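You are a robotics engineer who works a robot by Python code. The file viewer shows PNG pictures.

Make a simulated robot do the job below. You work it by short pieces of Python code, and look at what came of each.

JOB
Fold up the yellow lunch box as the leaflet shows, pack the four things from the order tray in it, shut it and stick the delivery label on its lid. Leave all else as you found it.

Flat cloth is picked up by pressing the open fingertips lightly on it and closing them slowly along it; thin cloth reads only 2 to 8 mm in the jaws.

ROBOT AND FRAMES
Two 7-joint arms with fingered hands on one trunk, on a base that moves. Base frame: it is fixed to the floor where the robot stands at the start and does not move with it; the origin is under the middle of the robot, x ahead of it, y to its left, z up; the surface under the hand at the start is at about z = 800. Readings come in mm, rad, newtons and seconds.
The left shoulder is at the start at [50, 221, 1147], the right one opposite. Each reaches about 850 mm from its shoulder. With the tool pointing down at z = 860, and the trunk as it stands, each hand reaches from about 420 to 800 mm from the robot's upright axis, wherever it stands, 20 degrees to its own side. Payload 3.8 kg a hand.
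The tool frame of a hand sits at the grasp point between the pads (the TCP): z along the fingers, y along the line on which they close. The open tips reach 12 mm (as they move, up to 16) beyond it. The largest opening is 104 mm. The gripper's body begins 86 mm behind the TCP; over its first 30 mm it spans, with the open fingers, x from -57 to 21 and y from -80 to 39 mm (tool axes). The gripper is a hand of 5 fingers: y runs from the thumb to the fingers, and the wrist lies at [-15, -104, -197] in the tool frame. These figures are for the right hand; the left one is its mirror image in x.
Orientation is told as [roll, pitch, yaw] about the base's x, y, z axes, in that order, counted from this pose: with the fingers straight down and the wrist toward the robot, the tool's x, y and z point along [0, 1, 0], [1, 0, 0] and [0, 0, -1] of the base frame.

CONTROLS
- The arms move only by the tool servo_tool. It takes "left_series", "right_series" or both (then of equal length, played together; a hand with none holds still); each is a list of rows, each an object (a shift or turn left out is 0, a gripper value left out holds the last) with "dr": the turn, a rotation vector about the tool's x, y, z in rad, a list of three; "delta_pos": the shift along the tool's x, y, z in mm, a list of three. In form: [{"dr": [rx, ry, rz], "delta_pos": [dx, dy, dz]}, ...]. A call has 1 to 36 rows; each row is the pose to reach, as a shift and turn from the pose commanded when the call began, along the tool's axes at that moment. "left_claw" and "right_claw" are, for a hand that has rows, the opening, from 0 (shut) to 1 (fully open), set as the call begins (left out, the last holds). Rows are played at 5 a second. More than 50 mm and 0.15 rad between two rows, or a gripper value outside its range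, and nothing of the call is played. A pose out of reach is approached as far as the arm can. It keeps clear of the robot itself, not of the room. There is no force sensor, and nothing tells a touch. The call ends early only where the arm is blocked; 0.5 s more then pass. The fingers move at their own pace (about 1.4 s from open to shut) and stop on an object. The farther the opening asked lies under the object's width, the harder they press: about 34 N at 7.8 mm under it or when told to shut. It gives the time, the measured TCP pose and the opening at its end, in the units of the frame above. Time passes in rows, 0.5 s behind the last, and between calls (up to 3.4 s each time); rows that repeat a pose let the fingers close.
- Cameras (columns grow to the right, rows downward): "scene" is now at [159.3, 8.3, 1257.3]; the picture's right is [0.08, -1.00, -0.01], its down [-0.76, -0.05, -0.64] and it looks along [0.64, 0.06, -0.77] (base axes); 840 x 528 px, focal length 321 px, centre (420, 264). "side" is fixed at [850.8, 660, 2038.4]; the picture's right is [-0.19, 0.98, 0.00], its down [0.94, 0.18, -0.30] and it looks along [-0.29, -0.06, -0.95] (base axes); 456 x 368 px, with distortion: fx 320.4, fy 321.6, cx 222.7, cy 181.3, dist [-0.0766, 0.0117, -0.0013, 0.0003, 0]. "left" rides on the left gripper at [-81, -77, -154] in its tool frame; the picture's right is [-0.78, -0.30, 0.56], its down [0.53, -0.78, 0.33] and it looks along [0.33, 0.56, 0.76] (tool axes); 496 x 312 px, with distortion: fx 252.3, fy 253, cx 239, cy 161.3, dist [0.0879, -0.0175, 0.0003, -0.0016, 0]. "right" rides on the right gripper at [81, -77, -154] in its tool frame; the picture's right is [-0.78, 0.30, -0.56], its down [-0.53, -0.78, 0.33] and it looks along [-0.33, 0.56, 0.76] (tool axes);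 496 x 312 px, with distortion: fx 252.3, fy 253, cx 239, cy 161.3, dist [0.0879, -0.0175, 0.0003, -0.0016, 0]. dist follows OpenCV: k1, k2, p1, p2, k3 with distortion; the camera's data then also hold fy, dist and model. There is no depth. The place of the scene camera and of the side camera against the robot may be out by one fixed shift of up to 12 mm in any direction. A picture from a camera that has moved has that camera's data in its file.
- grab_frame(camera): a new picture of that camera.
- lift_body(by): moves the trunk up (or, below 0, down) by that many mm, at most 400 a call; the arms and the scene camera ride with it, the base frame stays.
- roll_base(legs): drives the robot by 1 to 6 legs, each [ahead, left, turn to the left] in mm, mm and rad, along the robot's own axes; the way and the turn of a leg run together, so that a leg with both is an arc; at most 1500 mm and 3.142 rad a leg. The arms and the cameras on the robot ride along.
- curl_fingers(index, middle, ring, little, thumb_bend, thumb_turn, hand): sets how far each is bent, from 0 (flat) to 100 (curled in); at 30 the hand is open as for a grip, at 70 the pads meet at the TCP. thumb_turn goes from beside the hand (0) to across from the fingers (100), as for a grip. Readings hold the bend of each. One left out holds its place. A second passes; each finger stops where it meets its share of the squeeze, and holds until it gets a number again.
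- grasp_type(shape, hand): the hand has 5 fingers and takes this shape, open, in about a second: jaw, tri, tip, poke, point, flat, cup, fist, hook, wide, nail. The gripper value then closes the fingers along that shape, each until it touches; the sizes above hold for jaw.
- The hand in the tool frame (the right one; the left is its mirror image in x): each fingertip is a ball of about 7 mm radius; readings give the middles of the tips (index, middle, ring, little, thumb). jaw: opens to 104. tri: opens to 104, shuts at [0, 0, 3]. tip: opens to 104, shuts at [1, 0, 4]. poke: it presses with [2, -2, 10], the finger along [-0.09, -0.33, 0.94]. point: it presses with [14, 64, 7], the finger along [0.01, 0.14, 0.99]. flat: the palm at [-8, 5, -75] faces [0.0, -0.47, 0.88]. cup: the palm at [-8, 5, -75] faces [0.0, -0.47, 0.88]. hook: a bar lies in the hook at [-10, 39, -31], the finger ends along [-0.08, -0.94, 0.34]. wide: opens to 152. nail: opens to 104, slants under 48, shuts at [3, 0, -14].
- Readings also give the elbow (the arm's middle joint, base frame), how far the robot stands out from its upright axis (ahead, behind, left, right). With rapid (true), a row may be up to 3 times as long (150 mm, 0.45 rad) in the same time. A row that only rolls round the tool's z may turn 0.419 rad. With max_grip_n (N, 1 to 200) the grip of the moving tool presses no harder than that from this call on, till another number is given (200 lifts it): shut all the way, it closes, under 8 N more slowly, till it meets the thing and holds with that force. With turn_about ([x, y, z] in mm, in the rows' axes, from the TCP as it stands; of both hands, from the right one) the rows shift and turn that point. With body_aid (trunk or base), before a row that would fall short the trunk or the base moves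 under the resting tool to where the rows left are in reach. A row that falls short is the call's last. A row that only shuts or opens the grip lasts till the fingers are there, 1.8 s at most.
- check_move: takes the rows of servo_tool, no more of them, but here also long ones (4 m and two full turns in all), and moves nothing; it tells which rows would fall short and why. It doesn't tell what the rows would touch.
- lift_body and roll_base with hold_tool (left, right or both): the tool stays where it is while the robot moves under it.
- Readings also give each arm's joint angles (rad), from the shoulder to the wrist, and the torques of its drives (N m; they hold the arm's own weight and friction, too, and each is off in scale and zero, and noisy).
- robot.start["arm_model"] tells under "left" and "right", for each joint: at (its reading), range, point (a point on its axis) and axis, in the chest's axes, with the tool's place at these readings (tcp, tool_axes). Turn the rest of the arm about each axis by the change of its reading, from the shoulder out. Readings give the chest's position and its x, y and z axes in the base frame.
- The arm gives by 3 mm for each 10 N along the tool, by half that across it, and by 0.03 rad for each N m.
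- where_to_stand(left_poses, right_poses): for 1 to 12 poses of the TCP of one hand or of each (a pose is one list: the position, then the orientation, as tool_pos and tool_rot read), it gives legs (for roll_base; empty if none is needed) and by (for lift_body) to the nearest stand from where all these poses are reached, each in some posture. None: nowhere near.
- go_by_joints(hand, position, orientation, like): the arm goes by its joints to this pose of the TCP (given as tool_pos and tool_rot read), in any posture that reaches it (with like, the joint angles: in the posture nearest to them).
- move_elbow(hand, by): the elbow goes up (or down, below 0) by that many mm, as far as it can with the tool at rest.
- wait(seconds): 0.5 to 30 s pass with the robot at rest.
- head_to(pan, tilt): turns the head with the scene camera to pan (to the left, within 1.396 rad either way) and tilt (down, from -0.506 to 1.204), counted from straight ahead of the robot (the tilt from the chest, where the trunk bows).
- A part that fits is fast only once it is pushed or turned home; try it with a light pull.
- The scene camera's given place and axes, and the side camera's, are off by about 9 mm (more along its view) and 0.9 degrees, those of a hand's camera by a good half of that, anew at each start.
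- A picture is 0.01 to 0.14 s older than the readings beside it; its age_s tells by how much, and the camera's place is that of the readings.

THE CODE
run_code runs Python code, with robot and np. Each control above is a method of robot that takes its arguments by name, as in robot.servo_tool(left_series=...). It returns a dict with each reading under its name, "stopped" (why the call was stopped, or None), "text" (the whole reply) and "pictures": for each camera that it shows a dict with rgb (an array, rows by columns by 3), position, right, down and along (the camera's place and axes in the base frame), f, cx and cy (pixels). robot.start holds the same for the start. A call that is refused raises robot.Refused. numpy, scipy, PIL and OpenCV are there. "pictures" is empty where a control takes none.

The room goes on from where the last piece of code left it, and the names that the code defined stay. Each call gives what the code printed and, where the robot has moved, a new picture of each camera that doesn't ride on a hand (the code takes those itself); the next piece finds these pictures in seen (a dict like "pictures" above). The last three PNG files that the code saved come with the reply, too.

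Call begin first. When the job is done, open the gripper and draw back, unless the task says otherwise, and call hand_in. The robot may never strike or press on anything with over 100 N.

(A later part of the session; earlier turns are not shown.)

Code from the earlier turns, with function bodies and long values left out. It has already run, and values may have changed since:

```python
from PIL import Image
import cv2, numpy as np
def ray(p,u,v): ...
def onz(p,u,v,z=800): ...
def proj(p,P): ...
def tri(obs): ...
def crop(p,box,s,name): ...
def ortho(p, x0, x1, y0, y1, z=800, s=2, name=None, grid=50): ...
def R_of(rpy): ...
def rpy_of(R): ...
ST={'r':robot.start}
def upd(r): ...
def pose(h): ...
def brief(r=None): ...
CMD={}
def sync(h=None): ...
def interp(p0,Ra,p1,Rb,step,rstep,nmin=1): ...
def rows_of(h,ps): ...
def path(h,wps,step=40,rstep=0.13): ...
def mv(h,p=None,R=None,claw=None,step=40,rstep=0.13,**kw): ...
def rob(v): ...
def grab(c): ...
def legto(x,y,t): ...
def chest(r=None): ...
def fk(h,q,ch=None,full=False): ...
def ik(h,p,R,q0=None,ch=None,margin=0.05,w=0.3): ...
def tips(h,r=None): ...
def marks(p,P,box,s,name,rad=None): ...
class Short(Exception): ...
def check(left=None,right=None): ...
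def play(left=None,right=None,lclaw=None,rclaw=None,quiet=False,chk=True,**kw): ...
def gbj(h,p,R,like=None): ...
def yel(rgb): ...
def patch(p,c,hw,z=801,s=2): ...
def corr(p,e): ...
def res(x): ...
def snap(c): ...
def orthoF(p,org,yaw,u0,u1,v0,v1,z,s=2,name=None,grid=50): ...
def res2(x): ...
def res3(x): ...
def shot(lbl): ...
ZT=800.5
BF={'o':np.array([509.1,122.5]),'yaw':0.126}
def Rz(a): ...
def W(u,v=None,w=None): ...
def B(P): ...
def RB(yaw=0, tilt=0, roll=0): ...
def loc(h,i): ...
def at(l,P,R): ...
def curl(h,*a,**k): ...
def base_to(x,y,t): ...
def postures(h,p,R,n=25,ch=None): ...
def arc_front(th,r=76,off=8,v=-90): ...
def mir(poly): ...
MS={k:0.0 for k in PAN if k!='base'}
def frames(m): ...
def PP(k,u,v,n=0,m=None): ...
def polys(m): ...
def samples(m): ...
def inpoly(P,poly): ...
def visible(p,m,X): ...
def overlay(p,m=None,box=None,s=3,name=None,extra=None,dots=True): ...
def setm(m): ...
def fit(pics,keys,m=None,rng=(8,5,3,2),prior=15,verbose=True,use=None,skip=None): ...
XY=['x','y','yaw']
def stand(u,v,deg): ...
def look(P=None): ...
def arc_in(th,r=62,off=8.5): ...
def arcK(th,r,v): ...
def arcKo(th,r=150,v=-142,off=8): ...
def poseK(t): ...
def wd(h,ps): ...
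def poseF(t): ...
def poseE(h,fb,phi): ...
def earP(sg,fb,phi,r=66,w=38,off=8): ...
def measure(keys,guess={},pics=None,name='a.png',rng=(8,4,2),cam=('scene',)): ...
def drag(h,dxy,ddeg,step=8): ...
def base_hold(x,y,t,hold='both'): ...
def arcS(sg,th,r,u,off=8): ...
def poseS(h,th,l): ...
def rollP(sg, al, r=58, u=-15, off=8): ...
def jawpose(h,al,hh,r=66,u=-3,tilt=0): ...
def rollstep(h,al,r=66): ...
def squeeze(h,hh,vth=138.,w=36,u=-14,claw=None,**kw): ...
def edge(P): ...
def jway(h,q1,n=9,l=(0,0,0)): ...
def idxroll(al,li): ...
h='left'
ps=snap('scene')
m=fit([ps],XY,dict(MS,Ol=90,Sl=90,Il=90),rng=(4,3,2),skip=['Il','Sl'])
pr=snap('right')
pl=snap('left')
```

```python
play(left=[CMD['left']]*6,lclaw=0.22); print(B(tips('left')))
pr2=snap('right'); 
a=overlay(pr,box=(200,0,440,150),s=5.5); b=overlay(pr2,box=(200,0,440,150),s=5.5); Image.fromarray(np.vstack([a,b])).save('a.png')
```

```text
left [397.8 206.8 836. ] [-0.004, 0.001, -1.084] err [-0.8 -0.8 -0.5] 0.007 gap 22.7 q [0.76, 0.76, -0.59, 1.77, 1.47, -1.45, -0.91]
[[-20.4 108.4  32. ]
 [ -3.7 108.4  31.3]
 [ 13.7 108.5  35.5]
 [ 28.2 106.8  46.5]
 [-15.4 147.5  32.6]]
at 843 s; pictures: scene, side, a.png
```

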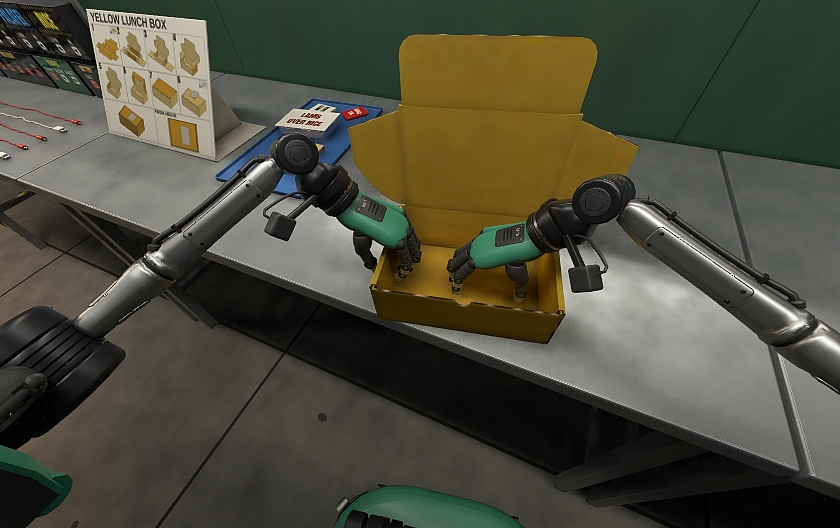

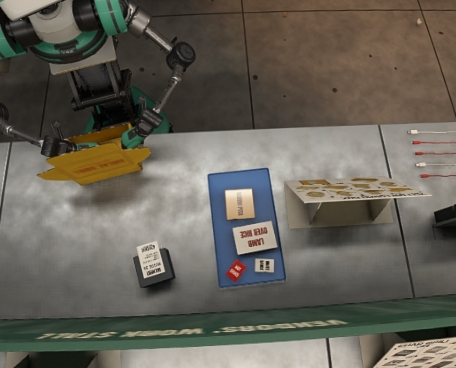

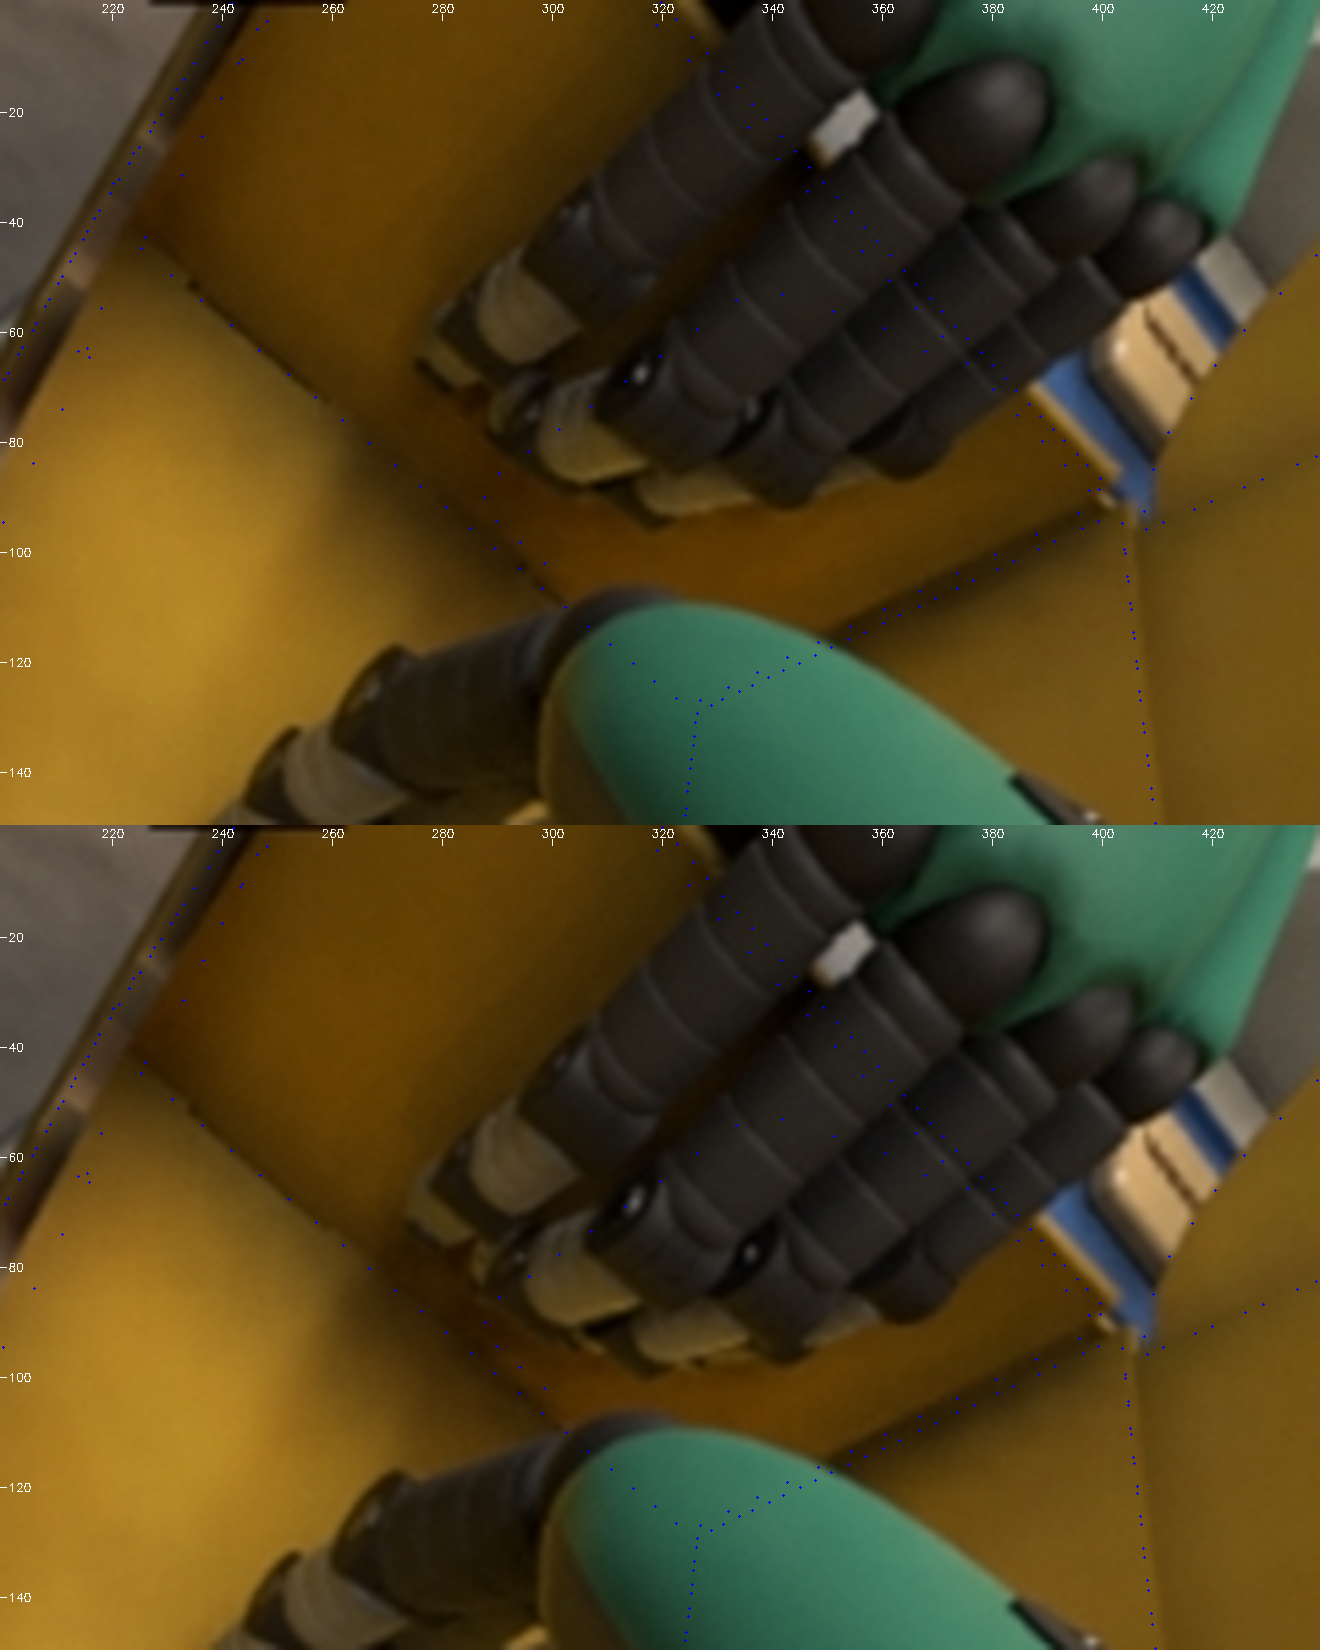

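```python
play(left=[CMD['left']]*6,lclaw=0.65); print(B(tips('left')))
pr3=snap('right'); overlay(pr3,box=(200,0,440,150),s=5.5,name='a.png')
```

```text
left [397.8 206.8 836. ] [-0.004, 0.001, -1.084] err [-0.8 -0.8 -0.5] 0.007 gap 66.7 q [0.76, 0.76, -0.59, 1.77, 1.47, -1.45, -0.91]
[[-19.6  86.4  31.6]
 [ -3.6  86.6  30.2]
 [ 14.3  87.5  35.1]
 [ 29.1  85.2  47.8]
 [-15.8 169.2  32.4]]
at 845 s; pictures: scene, side, a.png
```

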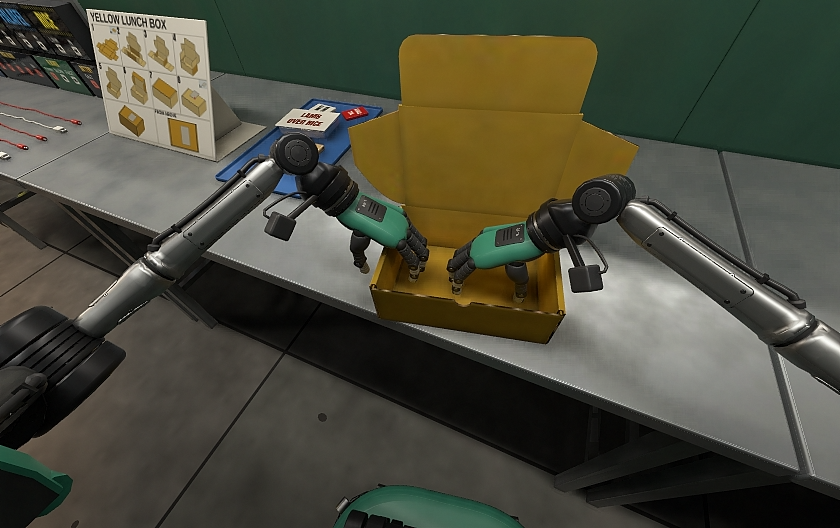

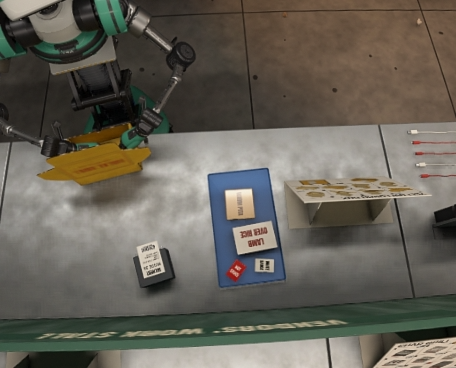

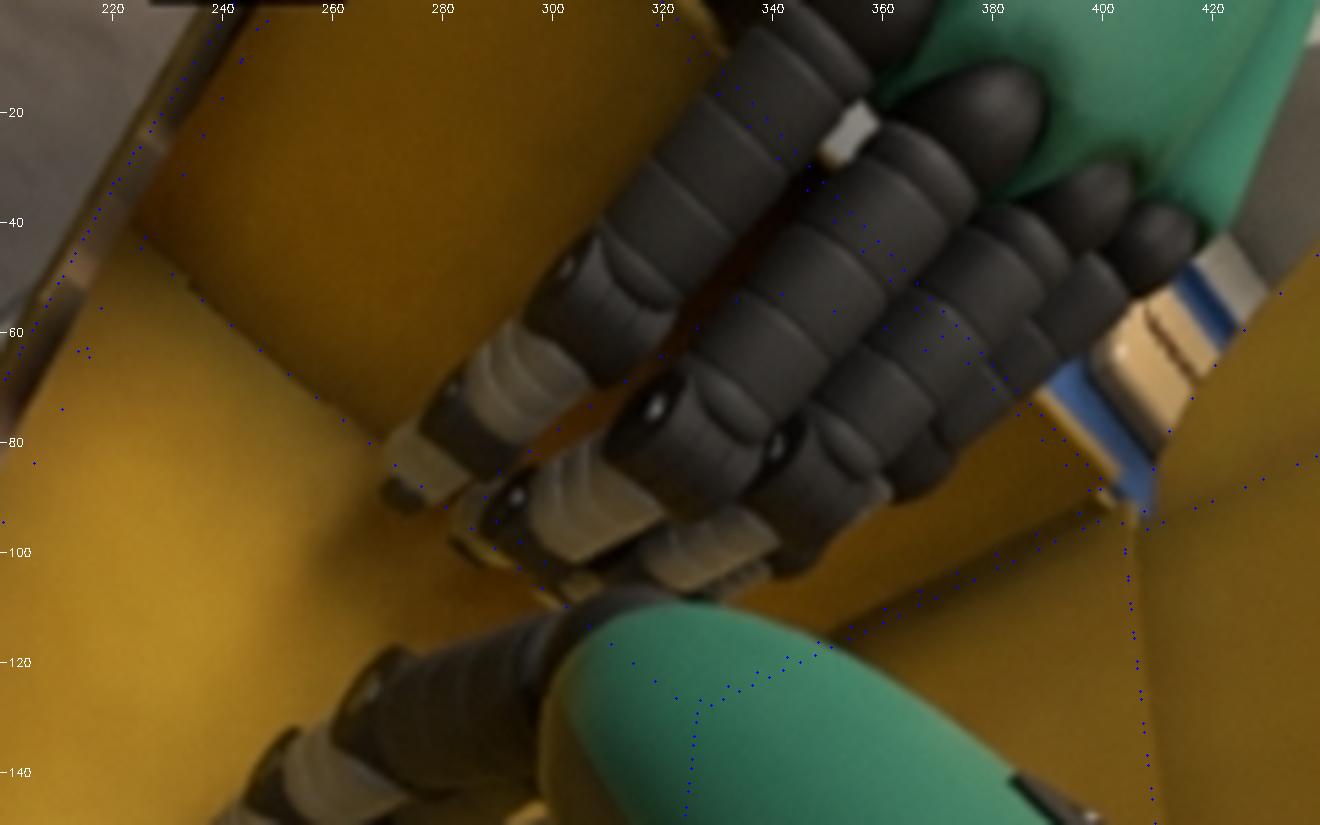

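```python
MS.update(Ol=90,Sl=90,Il=90,Fel=90,Kel=90)
mv('left',W(-14,125.5,52),RB(-88),step=6)
play(left=[CMD['left']]*7,lclaw=0.04)
mv('right',W(-15,-42,30),RB(88),step=6)
mv('right',W(-15,-50,130),RB(88),step=20)
mv('right',W(-14,-125.5,130),RB(88),claw=0.4)
mv('right',W(-14,-125.5,52),RB(88),step=15)
play(right=[CMD['right']]*7,rclaw=0.04)
ps=snap('scene'); m=fit([ps],XY,dict(MS),rng=(4,3,2)); setm(m); overlay(ps,name='a.png')
```

```text
left [399.3 205.3 853. ] [-0.004, 0.001, -1.084] err [ 0.1 -0.5  0.5] 0.009 gap 66.7 q [0.79, 0.76, -0.59, 1.78, 1.48, -1.48, -0.88]
left [399.7 204.4 851.9] [-0.003, 0.0, -1.086] err [ 0.5 -1.4 -0.6] 0.010 gap 6.1 q [0.79, 0.75, -0.59, 1.78, 1.48, -1.48, -0.88]
right [471.8  54.1 831.1] [0.002, 0.0, 1.991] err [-0.9 -1.2  0.6] 0.005 gap 82.5 q [1.01, 0.59, -0.96, 1.74, 1.4, -1.26, -0.66]
right [475.3  46.2 930. ] [0.0, 0.0, 1.991] err [-0.9 -1.9 -0.5] 0.005 gap 82.5 q [1.15, 0.6, -0.87, 1.8, 1.5, -1.43, -0.55]
right [512.1 -16.9 933.7] [0.002, 0.0, 1.991] err [1.5 2.2 3.2] 0.005 gap 44.3 q [1.1, 0.78, -0.79, 1.82, 1.62, -1.46, -0.68]
right [511.8 -22.2 854.2] [0.002, 0.0, 1.991] err [ 1.2 -3.1  1.7] 0.005 gap 41.7 q [0.96, 0.79, -0.83, 1.79, 1.54, -1.33, -0.8]
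right [511.6 -20.6 853.9] [0.003, -0.003, 1.996] err [ 1.  -1.5  1.4] 0.004 gap 9.2 q [0.96, 0.79, -0.83, 1.79, 1.55, -1.33, -0.8]
{'x': 471.5, 'y': 102.2, 'yaw': 28.1} med 0.36
at 857 s; pictures: scene, side, a.png
```

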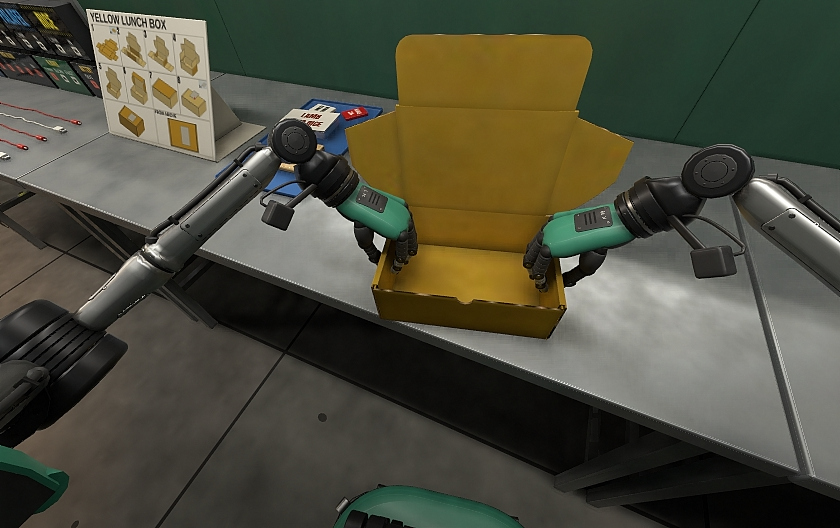

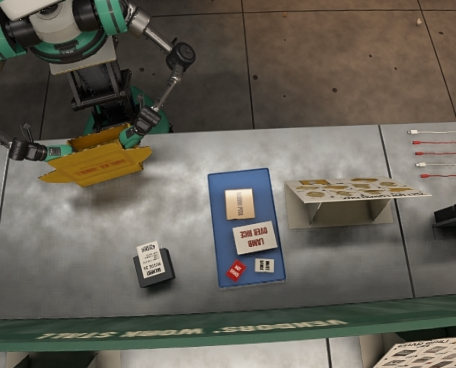

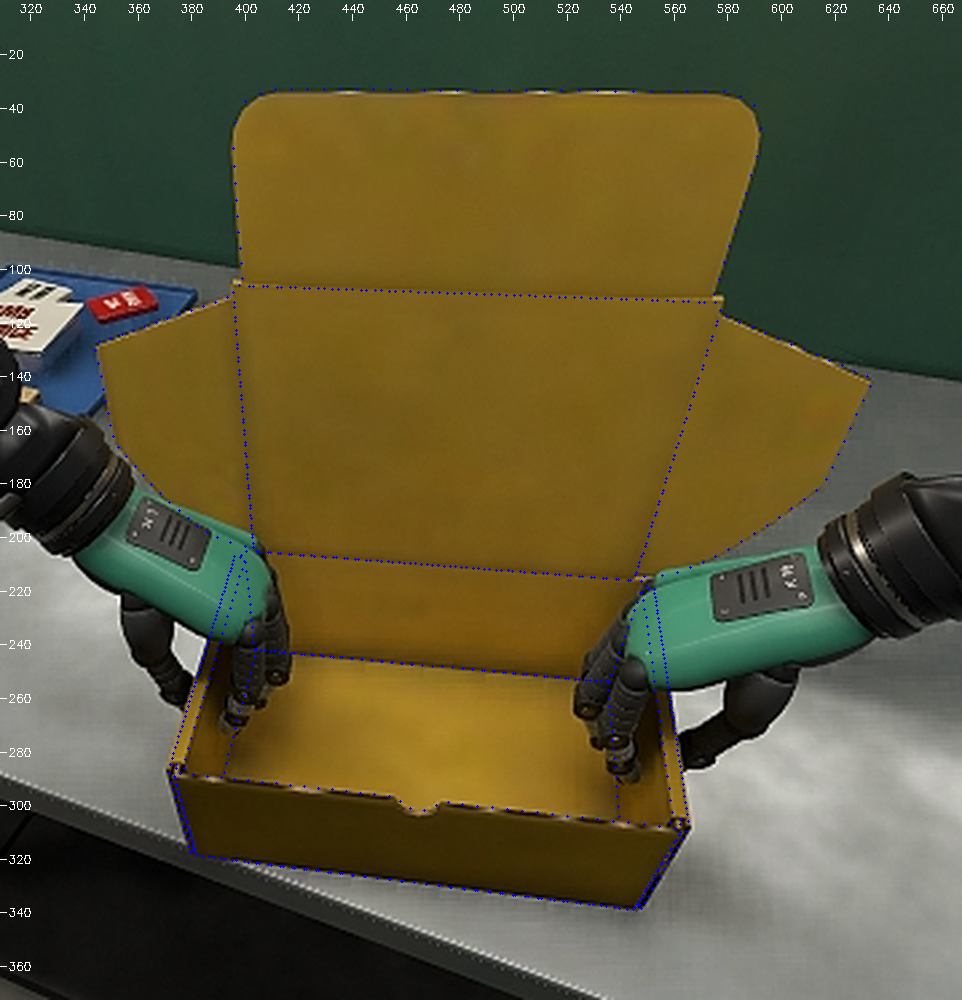

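```python
def drag2(dxy,ddeg,step=8,dz=0):
    c=np.r_[BF['o'],0]; n=int(max(np.linalg.norm(dxy)/step,abs(ddeg)/1.5,1))+1; P={}
    for h in ('left','right'):
        p,R=CMD[h]; P[h]=[]
        for i in range(1,n+1):
            Q=Rz(np.radians(ddeg*i/n)); P[h].append((c+Q@(p-c)+np.r_[dxy,dz]*i/n,Q@R))
    play(**P); setm(dict(MS,x=MS['x']+dxy[0],y=MS['y']+dxy[1],yaw=MS['yaw']+ddeg))
drag2(np.array([520-MS['x'],110-MS['y']]),13.6-MS['yaw'])
ps=snap('scene'); m=fit([ps],XY,dict(MS),rng=(10,6,3,2)); setm(m); overlay(ps,name='a.png'); print(edge(W(0,0,0)))
```

```text
left [475.1 227.5 850.2] [-0.002, 0.003, -1.331] err [-1.  -0.9 -2.3] 0.004 gap 2.1 q [1.08, 0.49, -0.7, 1.25, 1.48, -1.65, -1.26]
right [526.7 -16.7 853.7] [0.002, -0.006, 1.745] err [-0.8  0.6  1.2] 0.007 gap 9.2 q [0.93, 0.82, -0.81, 1.84, 1.42, -1.23, -0.55]
{'x': 518.8, 'y': 112.9, 'yaw': 13.9} med 0.4
161.82776388502236
at 860 s; pictures: scene, side, a.png
```

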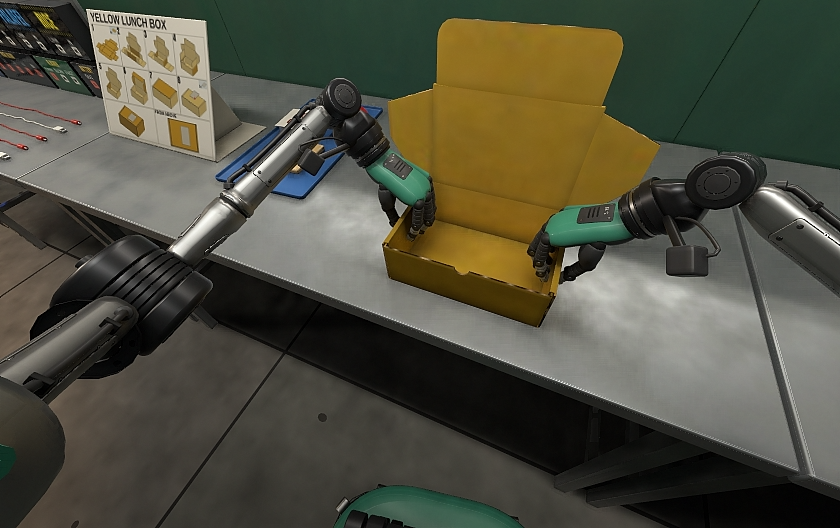

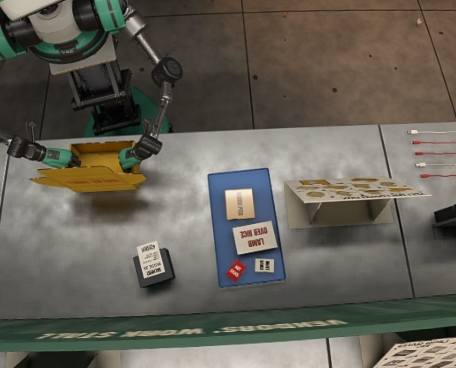

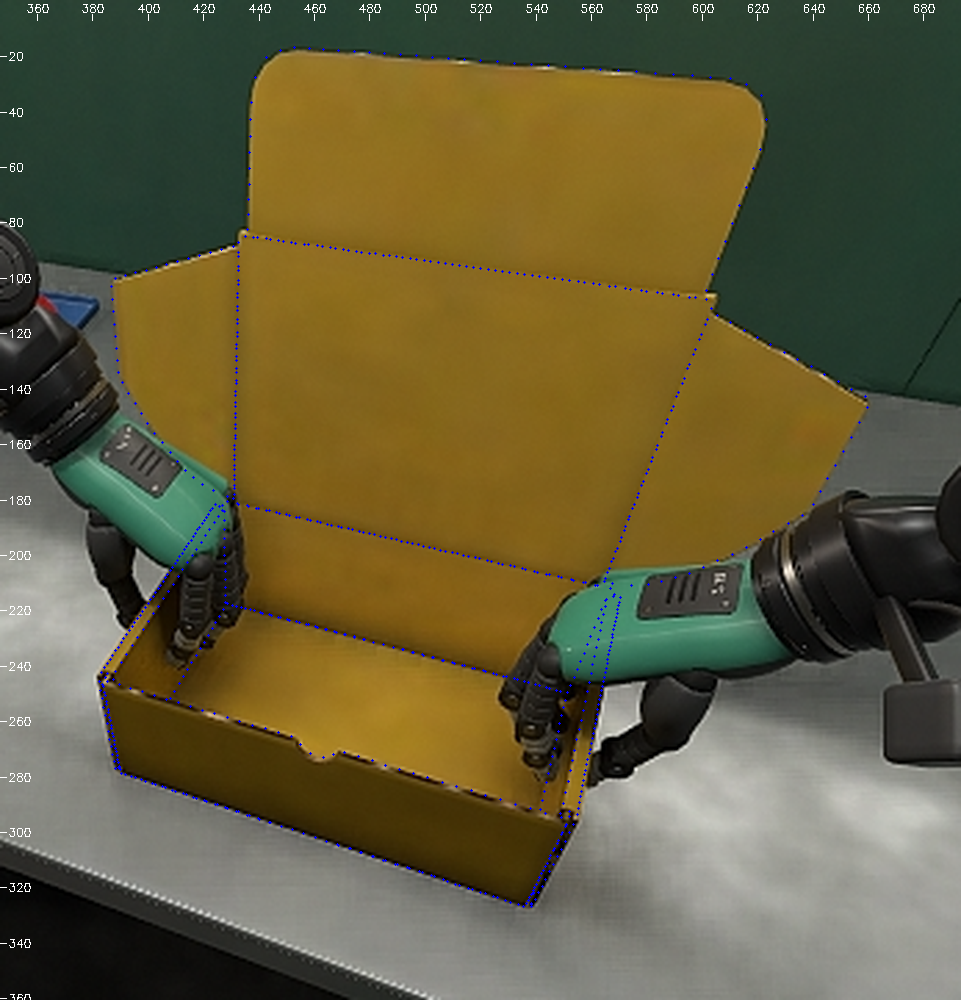

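```python
play(left=[CMD['left']]*5,right=[CMD['right']]*5,lclaw=0.35,rclaw=0.35)
play(left=path('left',[CMD['left'][0]+[0,0,85]],step=15),right=path('right',[CMD['right'][0]+[0,0,85]],step=15))
play(left=path('left',[(W(-110,170,200),RB(-60))]),right=path('right',[(W(-110,-190,200),RB(70))]))
base_hold(*W(-500,0,0)[:2],BF['yaw'],hold='both')
look(W(0,0,60)); ps=snap('scene'); m=fit([ps],XY,dict(MS),rng=(10,6,3,2)); m=fit([ps],['F','K','D'],m); setm(m); overlay(ps,name='a.png',dots=False); brief()
```

```text
left [476.5 227.9 852.3] [-0.004, 0.003, -1.331] err [ 0.4 -0.5 -0.2] 0.005 gap 35.2 q [1.08, 0.49, -0.7, 1.25, 1.49, -1.65, -1.26]
right [527.6 -16.6 852.3] [0.002, -0.004, 1.744] err [ 0.1  0.7 -0.2] 0.005 gap 36.2 q [0.93, 0.82, -0.81, 1.83, 1.42, -1.23, -0.55]
left [475.1 228.2 935.7] [-0.004, 0.002, -1.334] err [-1.  -0.2 -1.8] 0.006 gap 35.2 q [1.21, 0.49, -0.67, 1.29, 1.55, -1.76, -1.15]
right [527.3 -18.2 939.4] [0.002, -0.004, 1.744] err [-0.2 -0.9  1.9] 0.005 gap 36.2 q [1.09, 0.82, -0.77, 1.87, 1.52, -1.38, -0.45]
left [369.4 251.8 997.9] [0.0, 0.0, -0.811] err [-1.7  0.3 -2.6] 0.007 gap 35.1 q [0.94, 0.91, -0.38, 1.92, 1.62, -1.63, -0.51]
right [ 457.1 -100.2 1002. ] [-0.001, 0.0, 1.467] err [-0.7 -2.3  1.5] 0.002 gap 36.8 q [0.98, 1.22, -0.54, 2.34, 1.62, -1.32, -0.0]
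base [34.4, -3.8, 0.241] None
{'x': 517.1, 'y': 112.3, 'yaw': 13.8} med 0.39
{'F': 88.8, 'K': 87.6, 'D': -1.6} med 0.4
t 871.9 stopped None base [34.5, -3.8, 0.243]
  left [369.1, 250.3, 999.4] [-0.004, -0.001, -0.804] gap 35.1 jaw elbow [75.8, 493.8, 1026.8]
  right [455.8, -99.9, 1001.8] [0.003, 0.0, 1.468] gap 36.8 jaw elbow [279.4, -459.2, 1086.7]
at 872 s; pictures: scene, side, a.png
```

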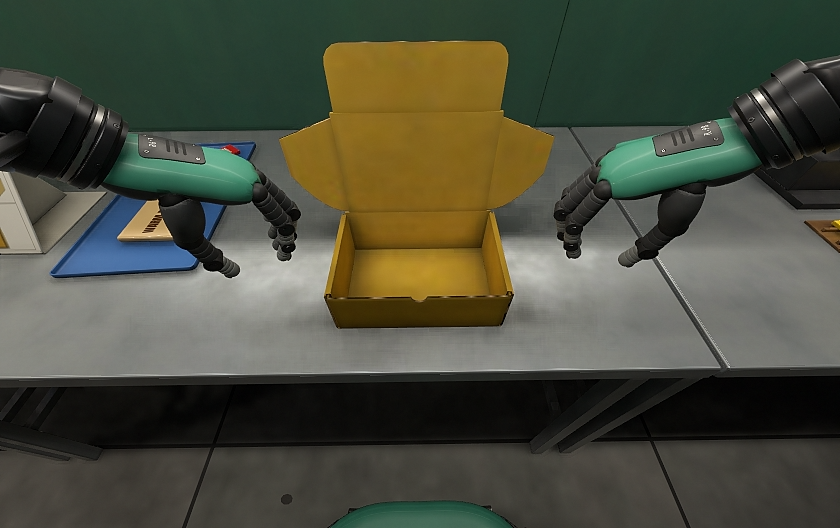

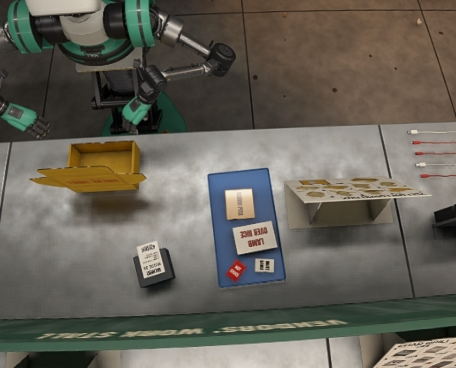

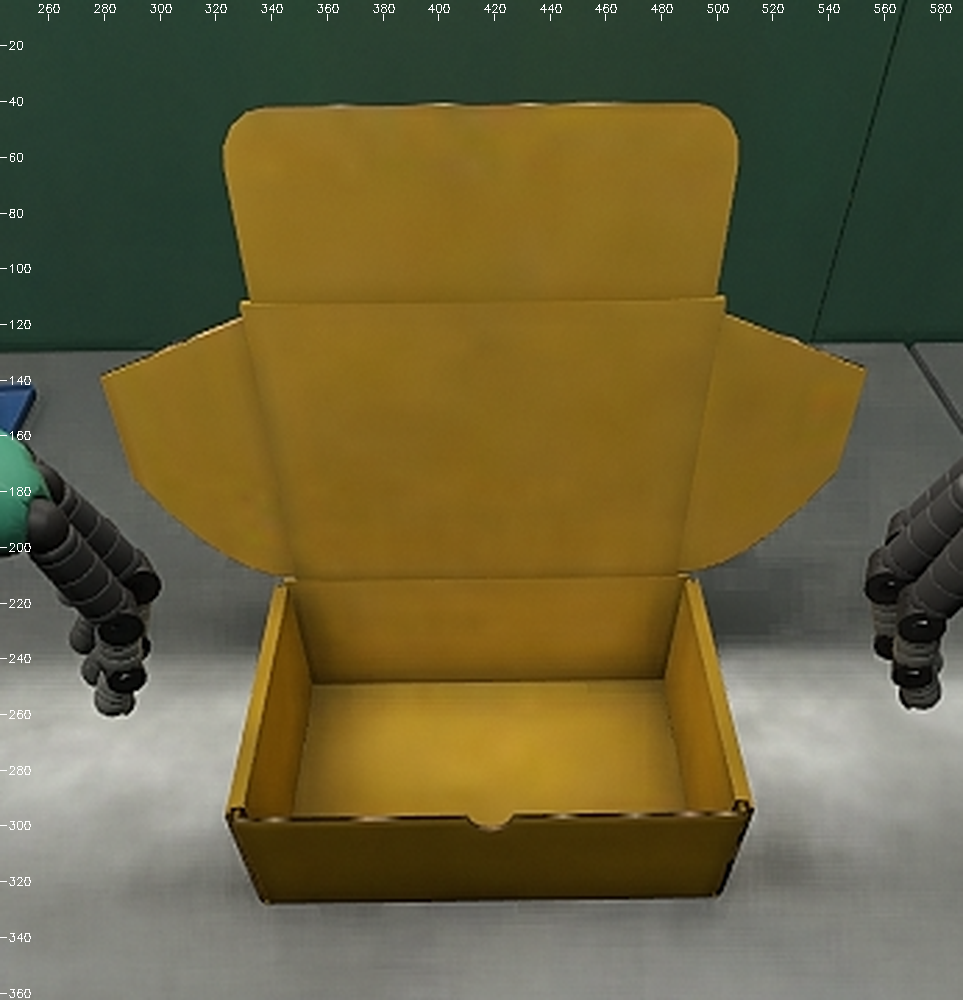

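```python
print([l for l in ST['r']['text'].split('\n') if 'stands' in l or 'chest' in l]); print(ST['r'].keys())
play(left=path('left',[(W(-130,260,230),RB(-30))]),right=path('right',[(W(-130,-200,230),RB(40))]))
look(W(280,540,0)); p_a=snap('scene')
stand(-480,480,0)
look(W(280,540,0)); p_b=snap('scene')
Image.fromarray(p_b['rgb']).crop((260,140,620,400)).resize((1440,1040),Image.LANCZOS).save('a.png')
```

```text
['stands out: [461.0, 345.0, 552.0, 576.0]', 'chest position: [47.7, -1.1, 1138.5]', 'chest axes: [[0.9574, 0.2417, -0.1579], [-0.2447, 0.9696, 0.0], [0.1531, 0.0386, 0.9875]]']
dict_keys(['stopped', 'text', 't', 'left_tool_pos', 'left_tool_rot', 'left_finger_gap', 'left_shape', 'left_bend', 'left_fingertips', 'left_joint angles', 'left_joint torques', 'left_elbow', 'right_tool_pos', 'right_tool_rot', 'right_finger_gap', 'right_shape', 'right_bend', 'right_fingertips', 'right_joint angles', 'right_joint torques', 'right_elbow', 'trunk travel left (down, up)', 'robot x, y, heading', 'stands out', 'chest position', 'chest axes', 'head pan, tilt', 'pictures'])
left [ 329.4  331.5 1029.6] [-0.004, -0.001, -0.281] err [ 0.5 -2.3 -0.9] 0.005 gap 35.1 q [0.22, 1.18, 0.44, 2.44, 1.51, -1.57, 0.25]
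right [ 439.7 -113.5 1029.6] [-0.001, -0.003, 0.94] err [ 1.2 -0.5 -0.9] 0.003 gap 36.8 q [0.92, 1.62, -0.39, 2.46, 1.75, -1.13, 0.21]
base [-63.5, 453.7, 0.244] None
at 880 s; pictures: scene, side, a.png
```

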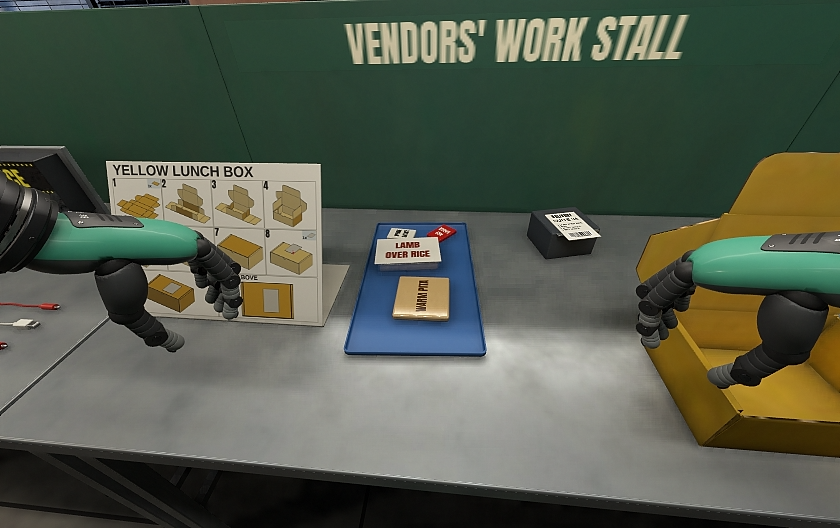

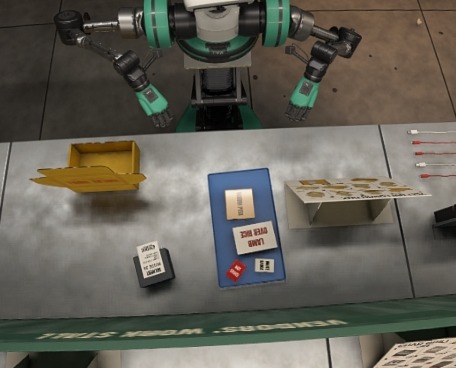

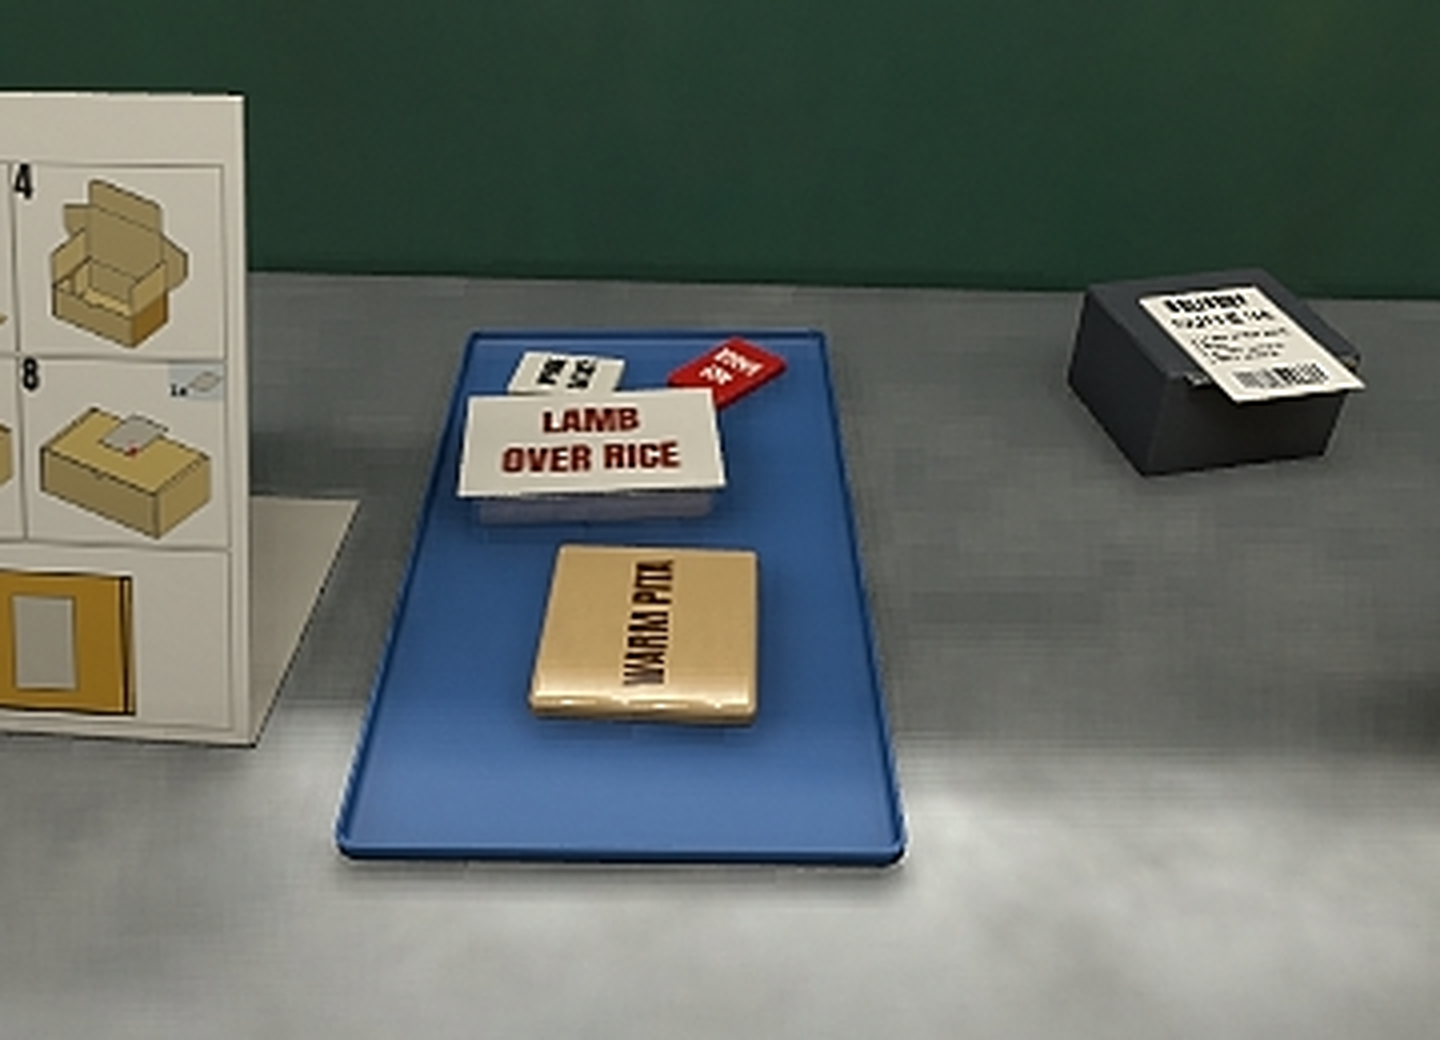

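```python
def P6(p,R): return [float(x) for x in p]+[float(x) for x in rpy_of(R)]
print(ST['r']['trunk travel left (down, up)'],ST['r']['chest position'],ST['r']['chest axes'])
for h,v in (('right',505),('left',505)):
  for tl in (0,20):
    r=robot.where_to_stand(**{h+'_poses':[P6(W(415,v,12),RB(0,tl)),P6(W(415,v,100),RB(0,tl))]}); print(h,tl,{k:v for k,v in r.items() if k in('legs','by')},r['text'][:300])
pd=snap('side')
a=orthoF(p_b,BF['o'],BF['yaw'],0,500,380,720,ZT+4,s=2); b=orthoF(pd,BF['o'],BF['yaw'],0,500,380,720,ZT+4,s=2); 
Image.fromarray(np.hstack([a,b])).save('a.png')
Image.fromarray(p_a['rgb']).crop((280,160,560,380)).resize((1400,1100),Image.LANCZOS).save('b.png')
```

```text
[-211.0, 245.0] [-49.8, 455.4, 1137.9] [[0.9584, 0.2379, -0.1579], [-0.241, 0.9705, 0.0], [0.1532, 0.038, 0.9875]]
right 0 {'legs': [[225.0, 150.0, 0.0]], 'by': -100.0} legs: [[225.0, 150.0, 0.0]]
by: -100.0
right 20 {'legs': [[150.0, 150.0, 0.0]], 'by': -100.0} legs: [[150.0, 150.0, 0.0]]
by: -100.0
left 0 {'legs': [[225.0, -75.0, 0.0]], 'by': -100.0} legs: [[225.0, -75.0, 0.0]]
by: -100.0
left 20 {'legs': [[150.0, -75.0, 0.0]], 'by': -100.0} legs: [[150.0, -75.0, 0.0]]
by: -100.0
at 880 s; pictures: scene, side, a.png, b.png
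```

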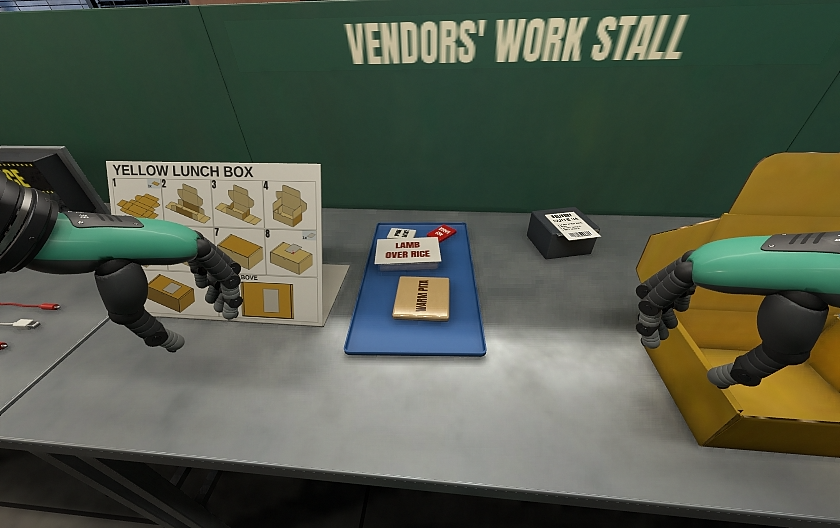

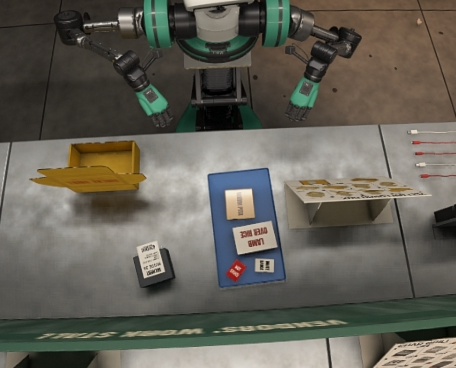

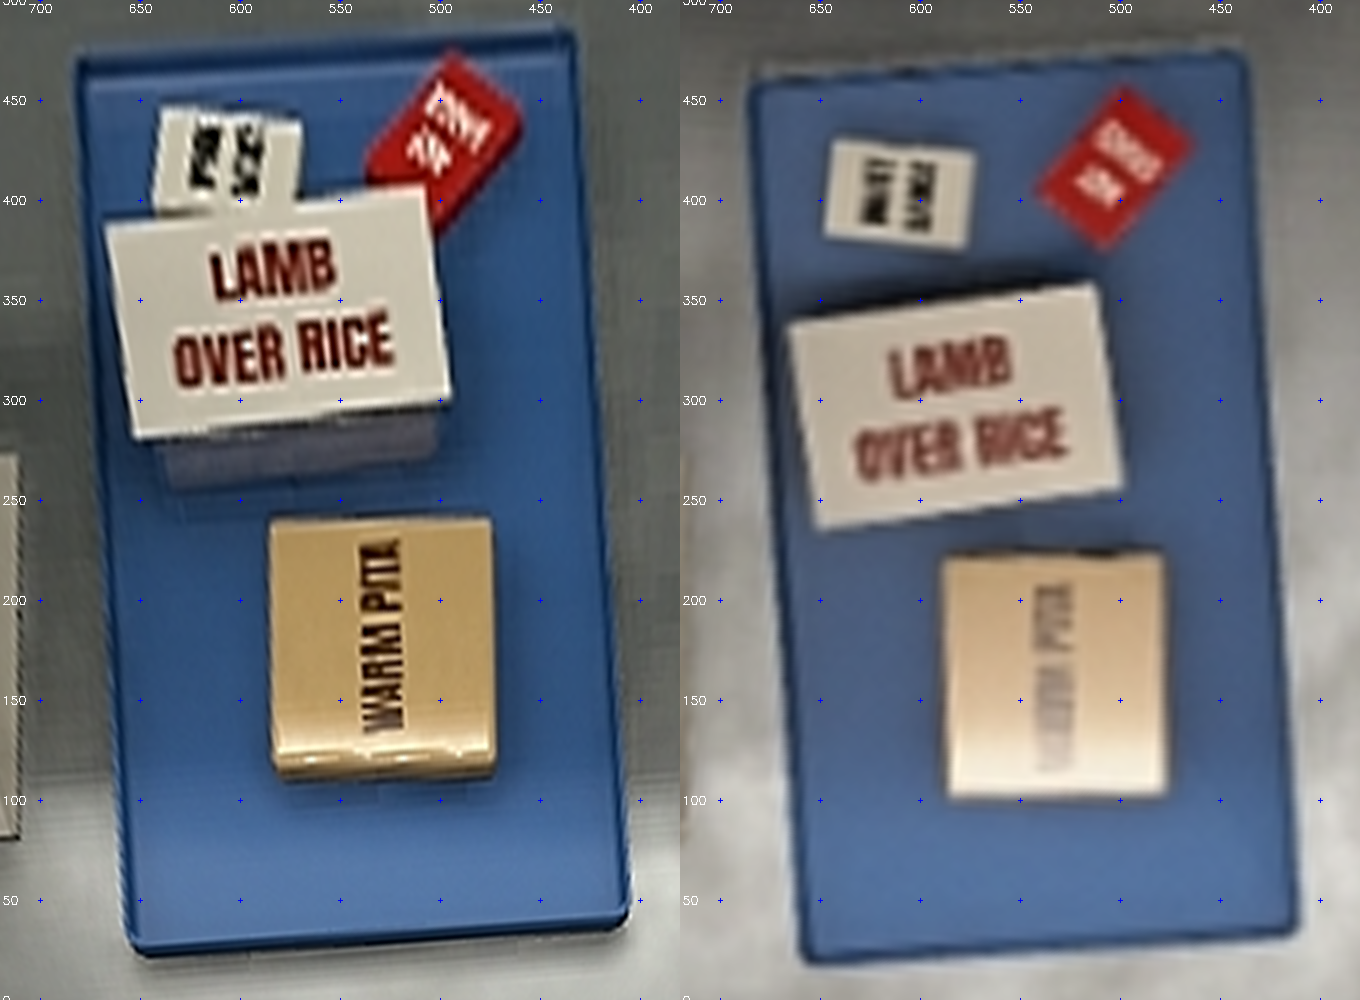

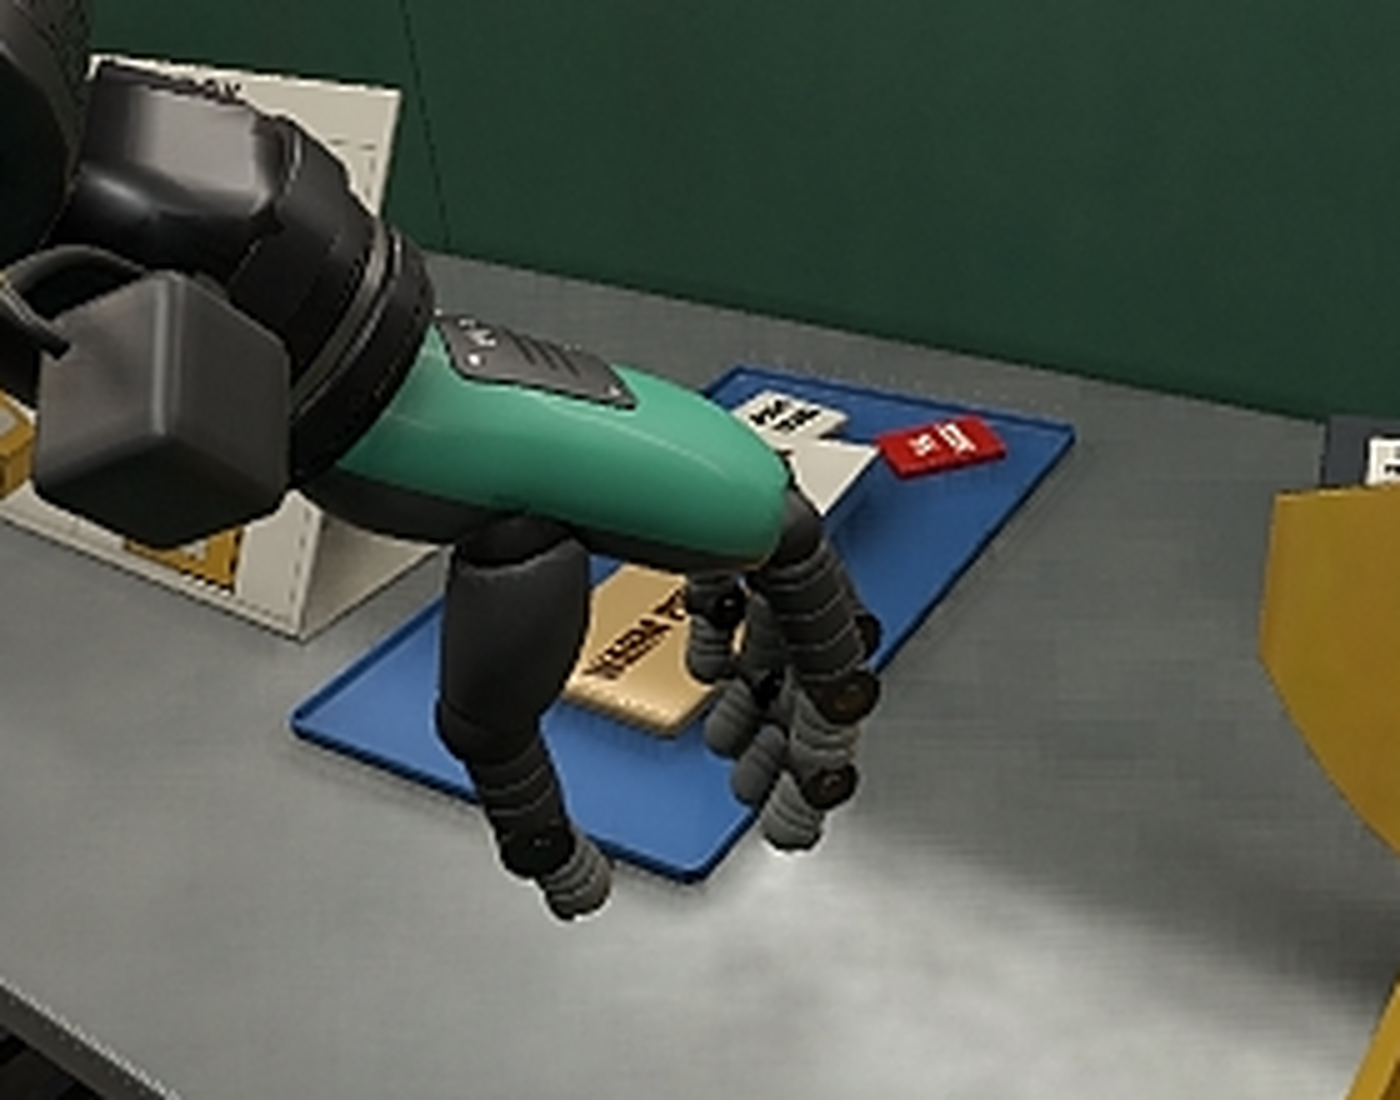

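```python
upd(robot.head_to(pan=0.0,tilt=1.2)); p_c=snap('scene'); Image.fromarray(p_c['rgb']).resize((1260,792),Image.LANCZOS).save('a.png')
crop(pd,(150,0,300,150),8,'b.png')
pl=snap('left'); pr=snap('right'); Image.fromarray(np.hstack([pl['rgb'],pr['rgb']])).resize((1488,468),Image.LANCZOS).save('c.png')
```

```text
at 881 s; pictures: scene, side, a.png, b.png, c.png
```

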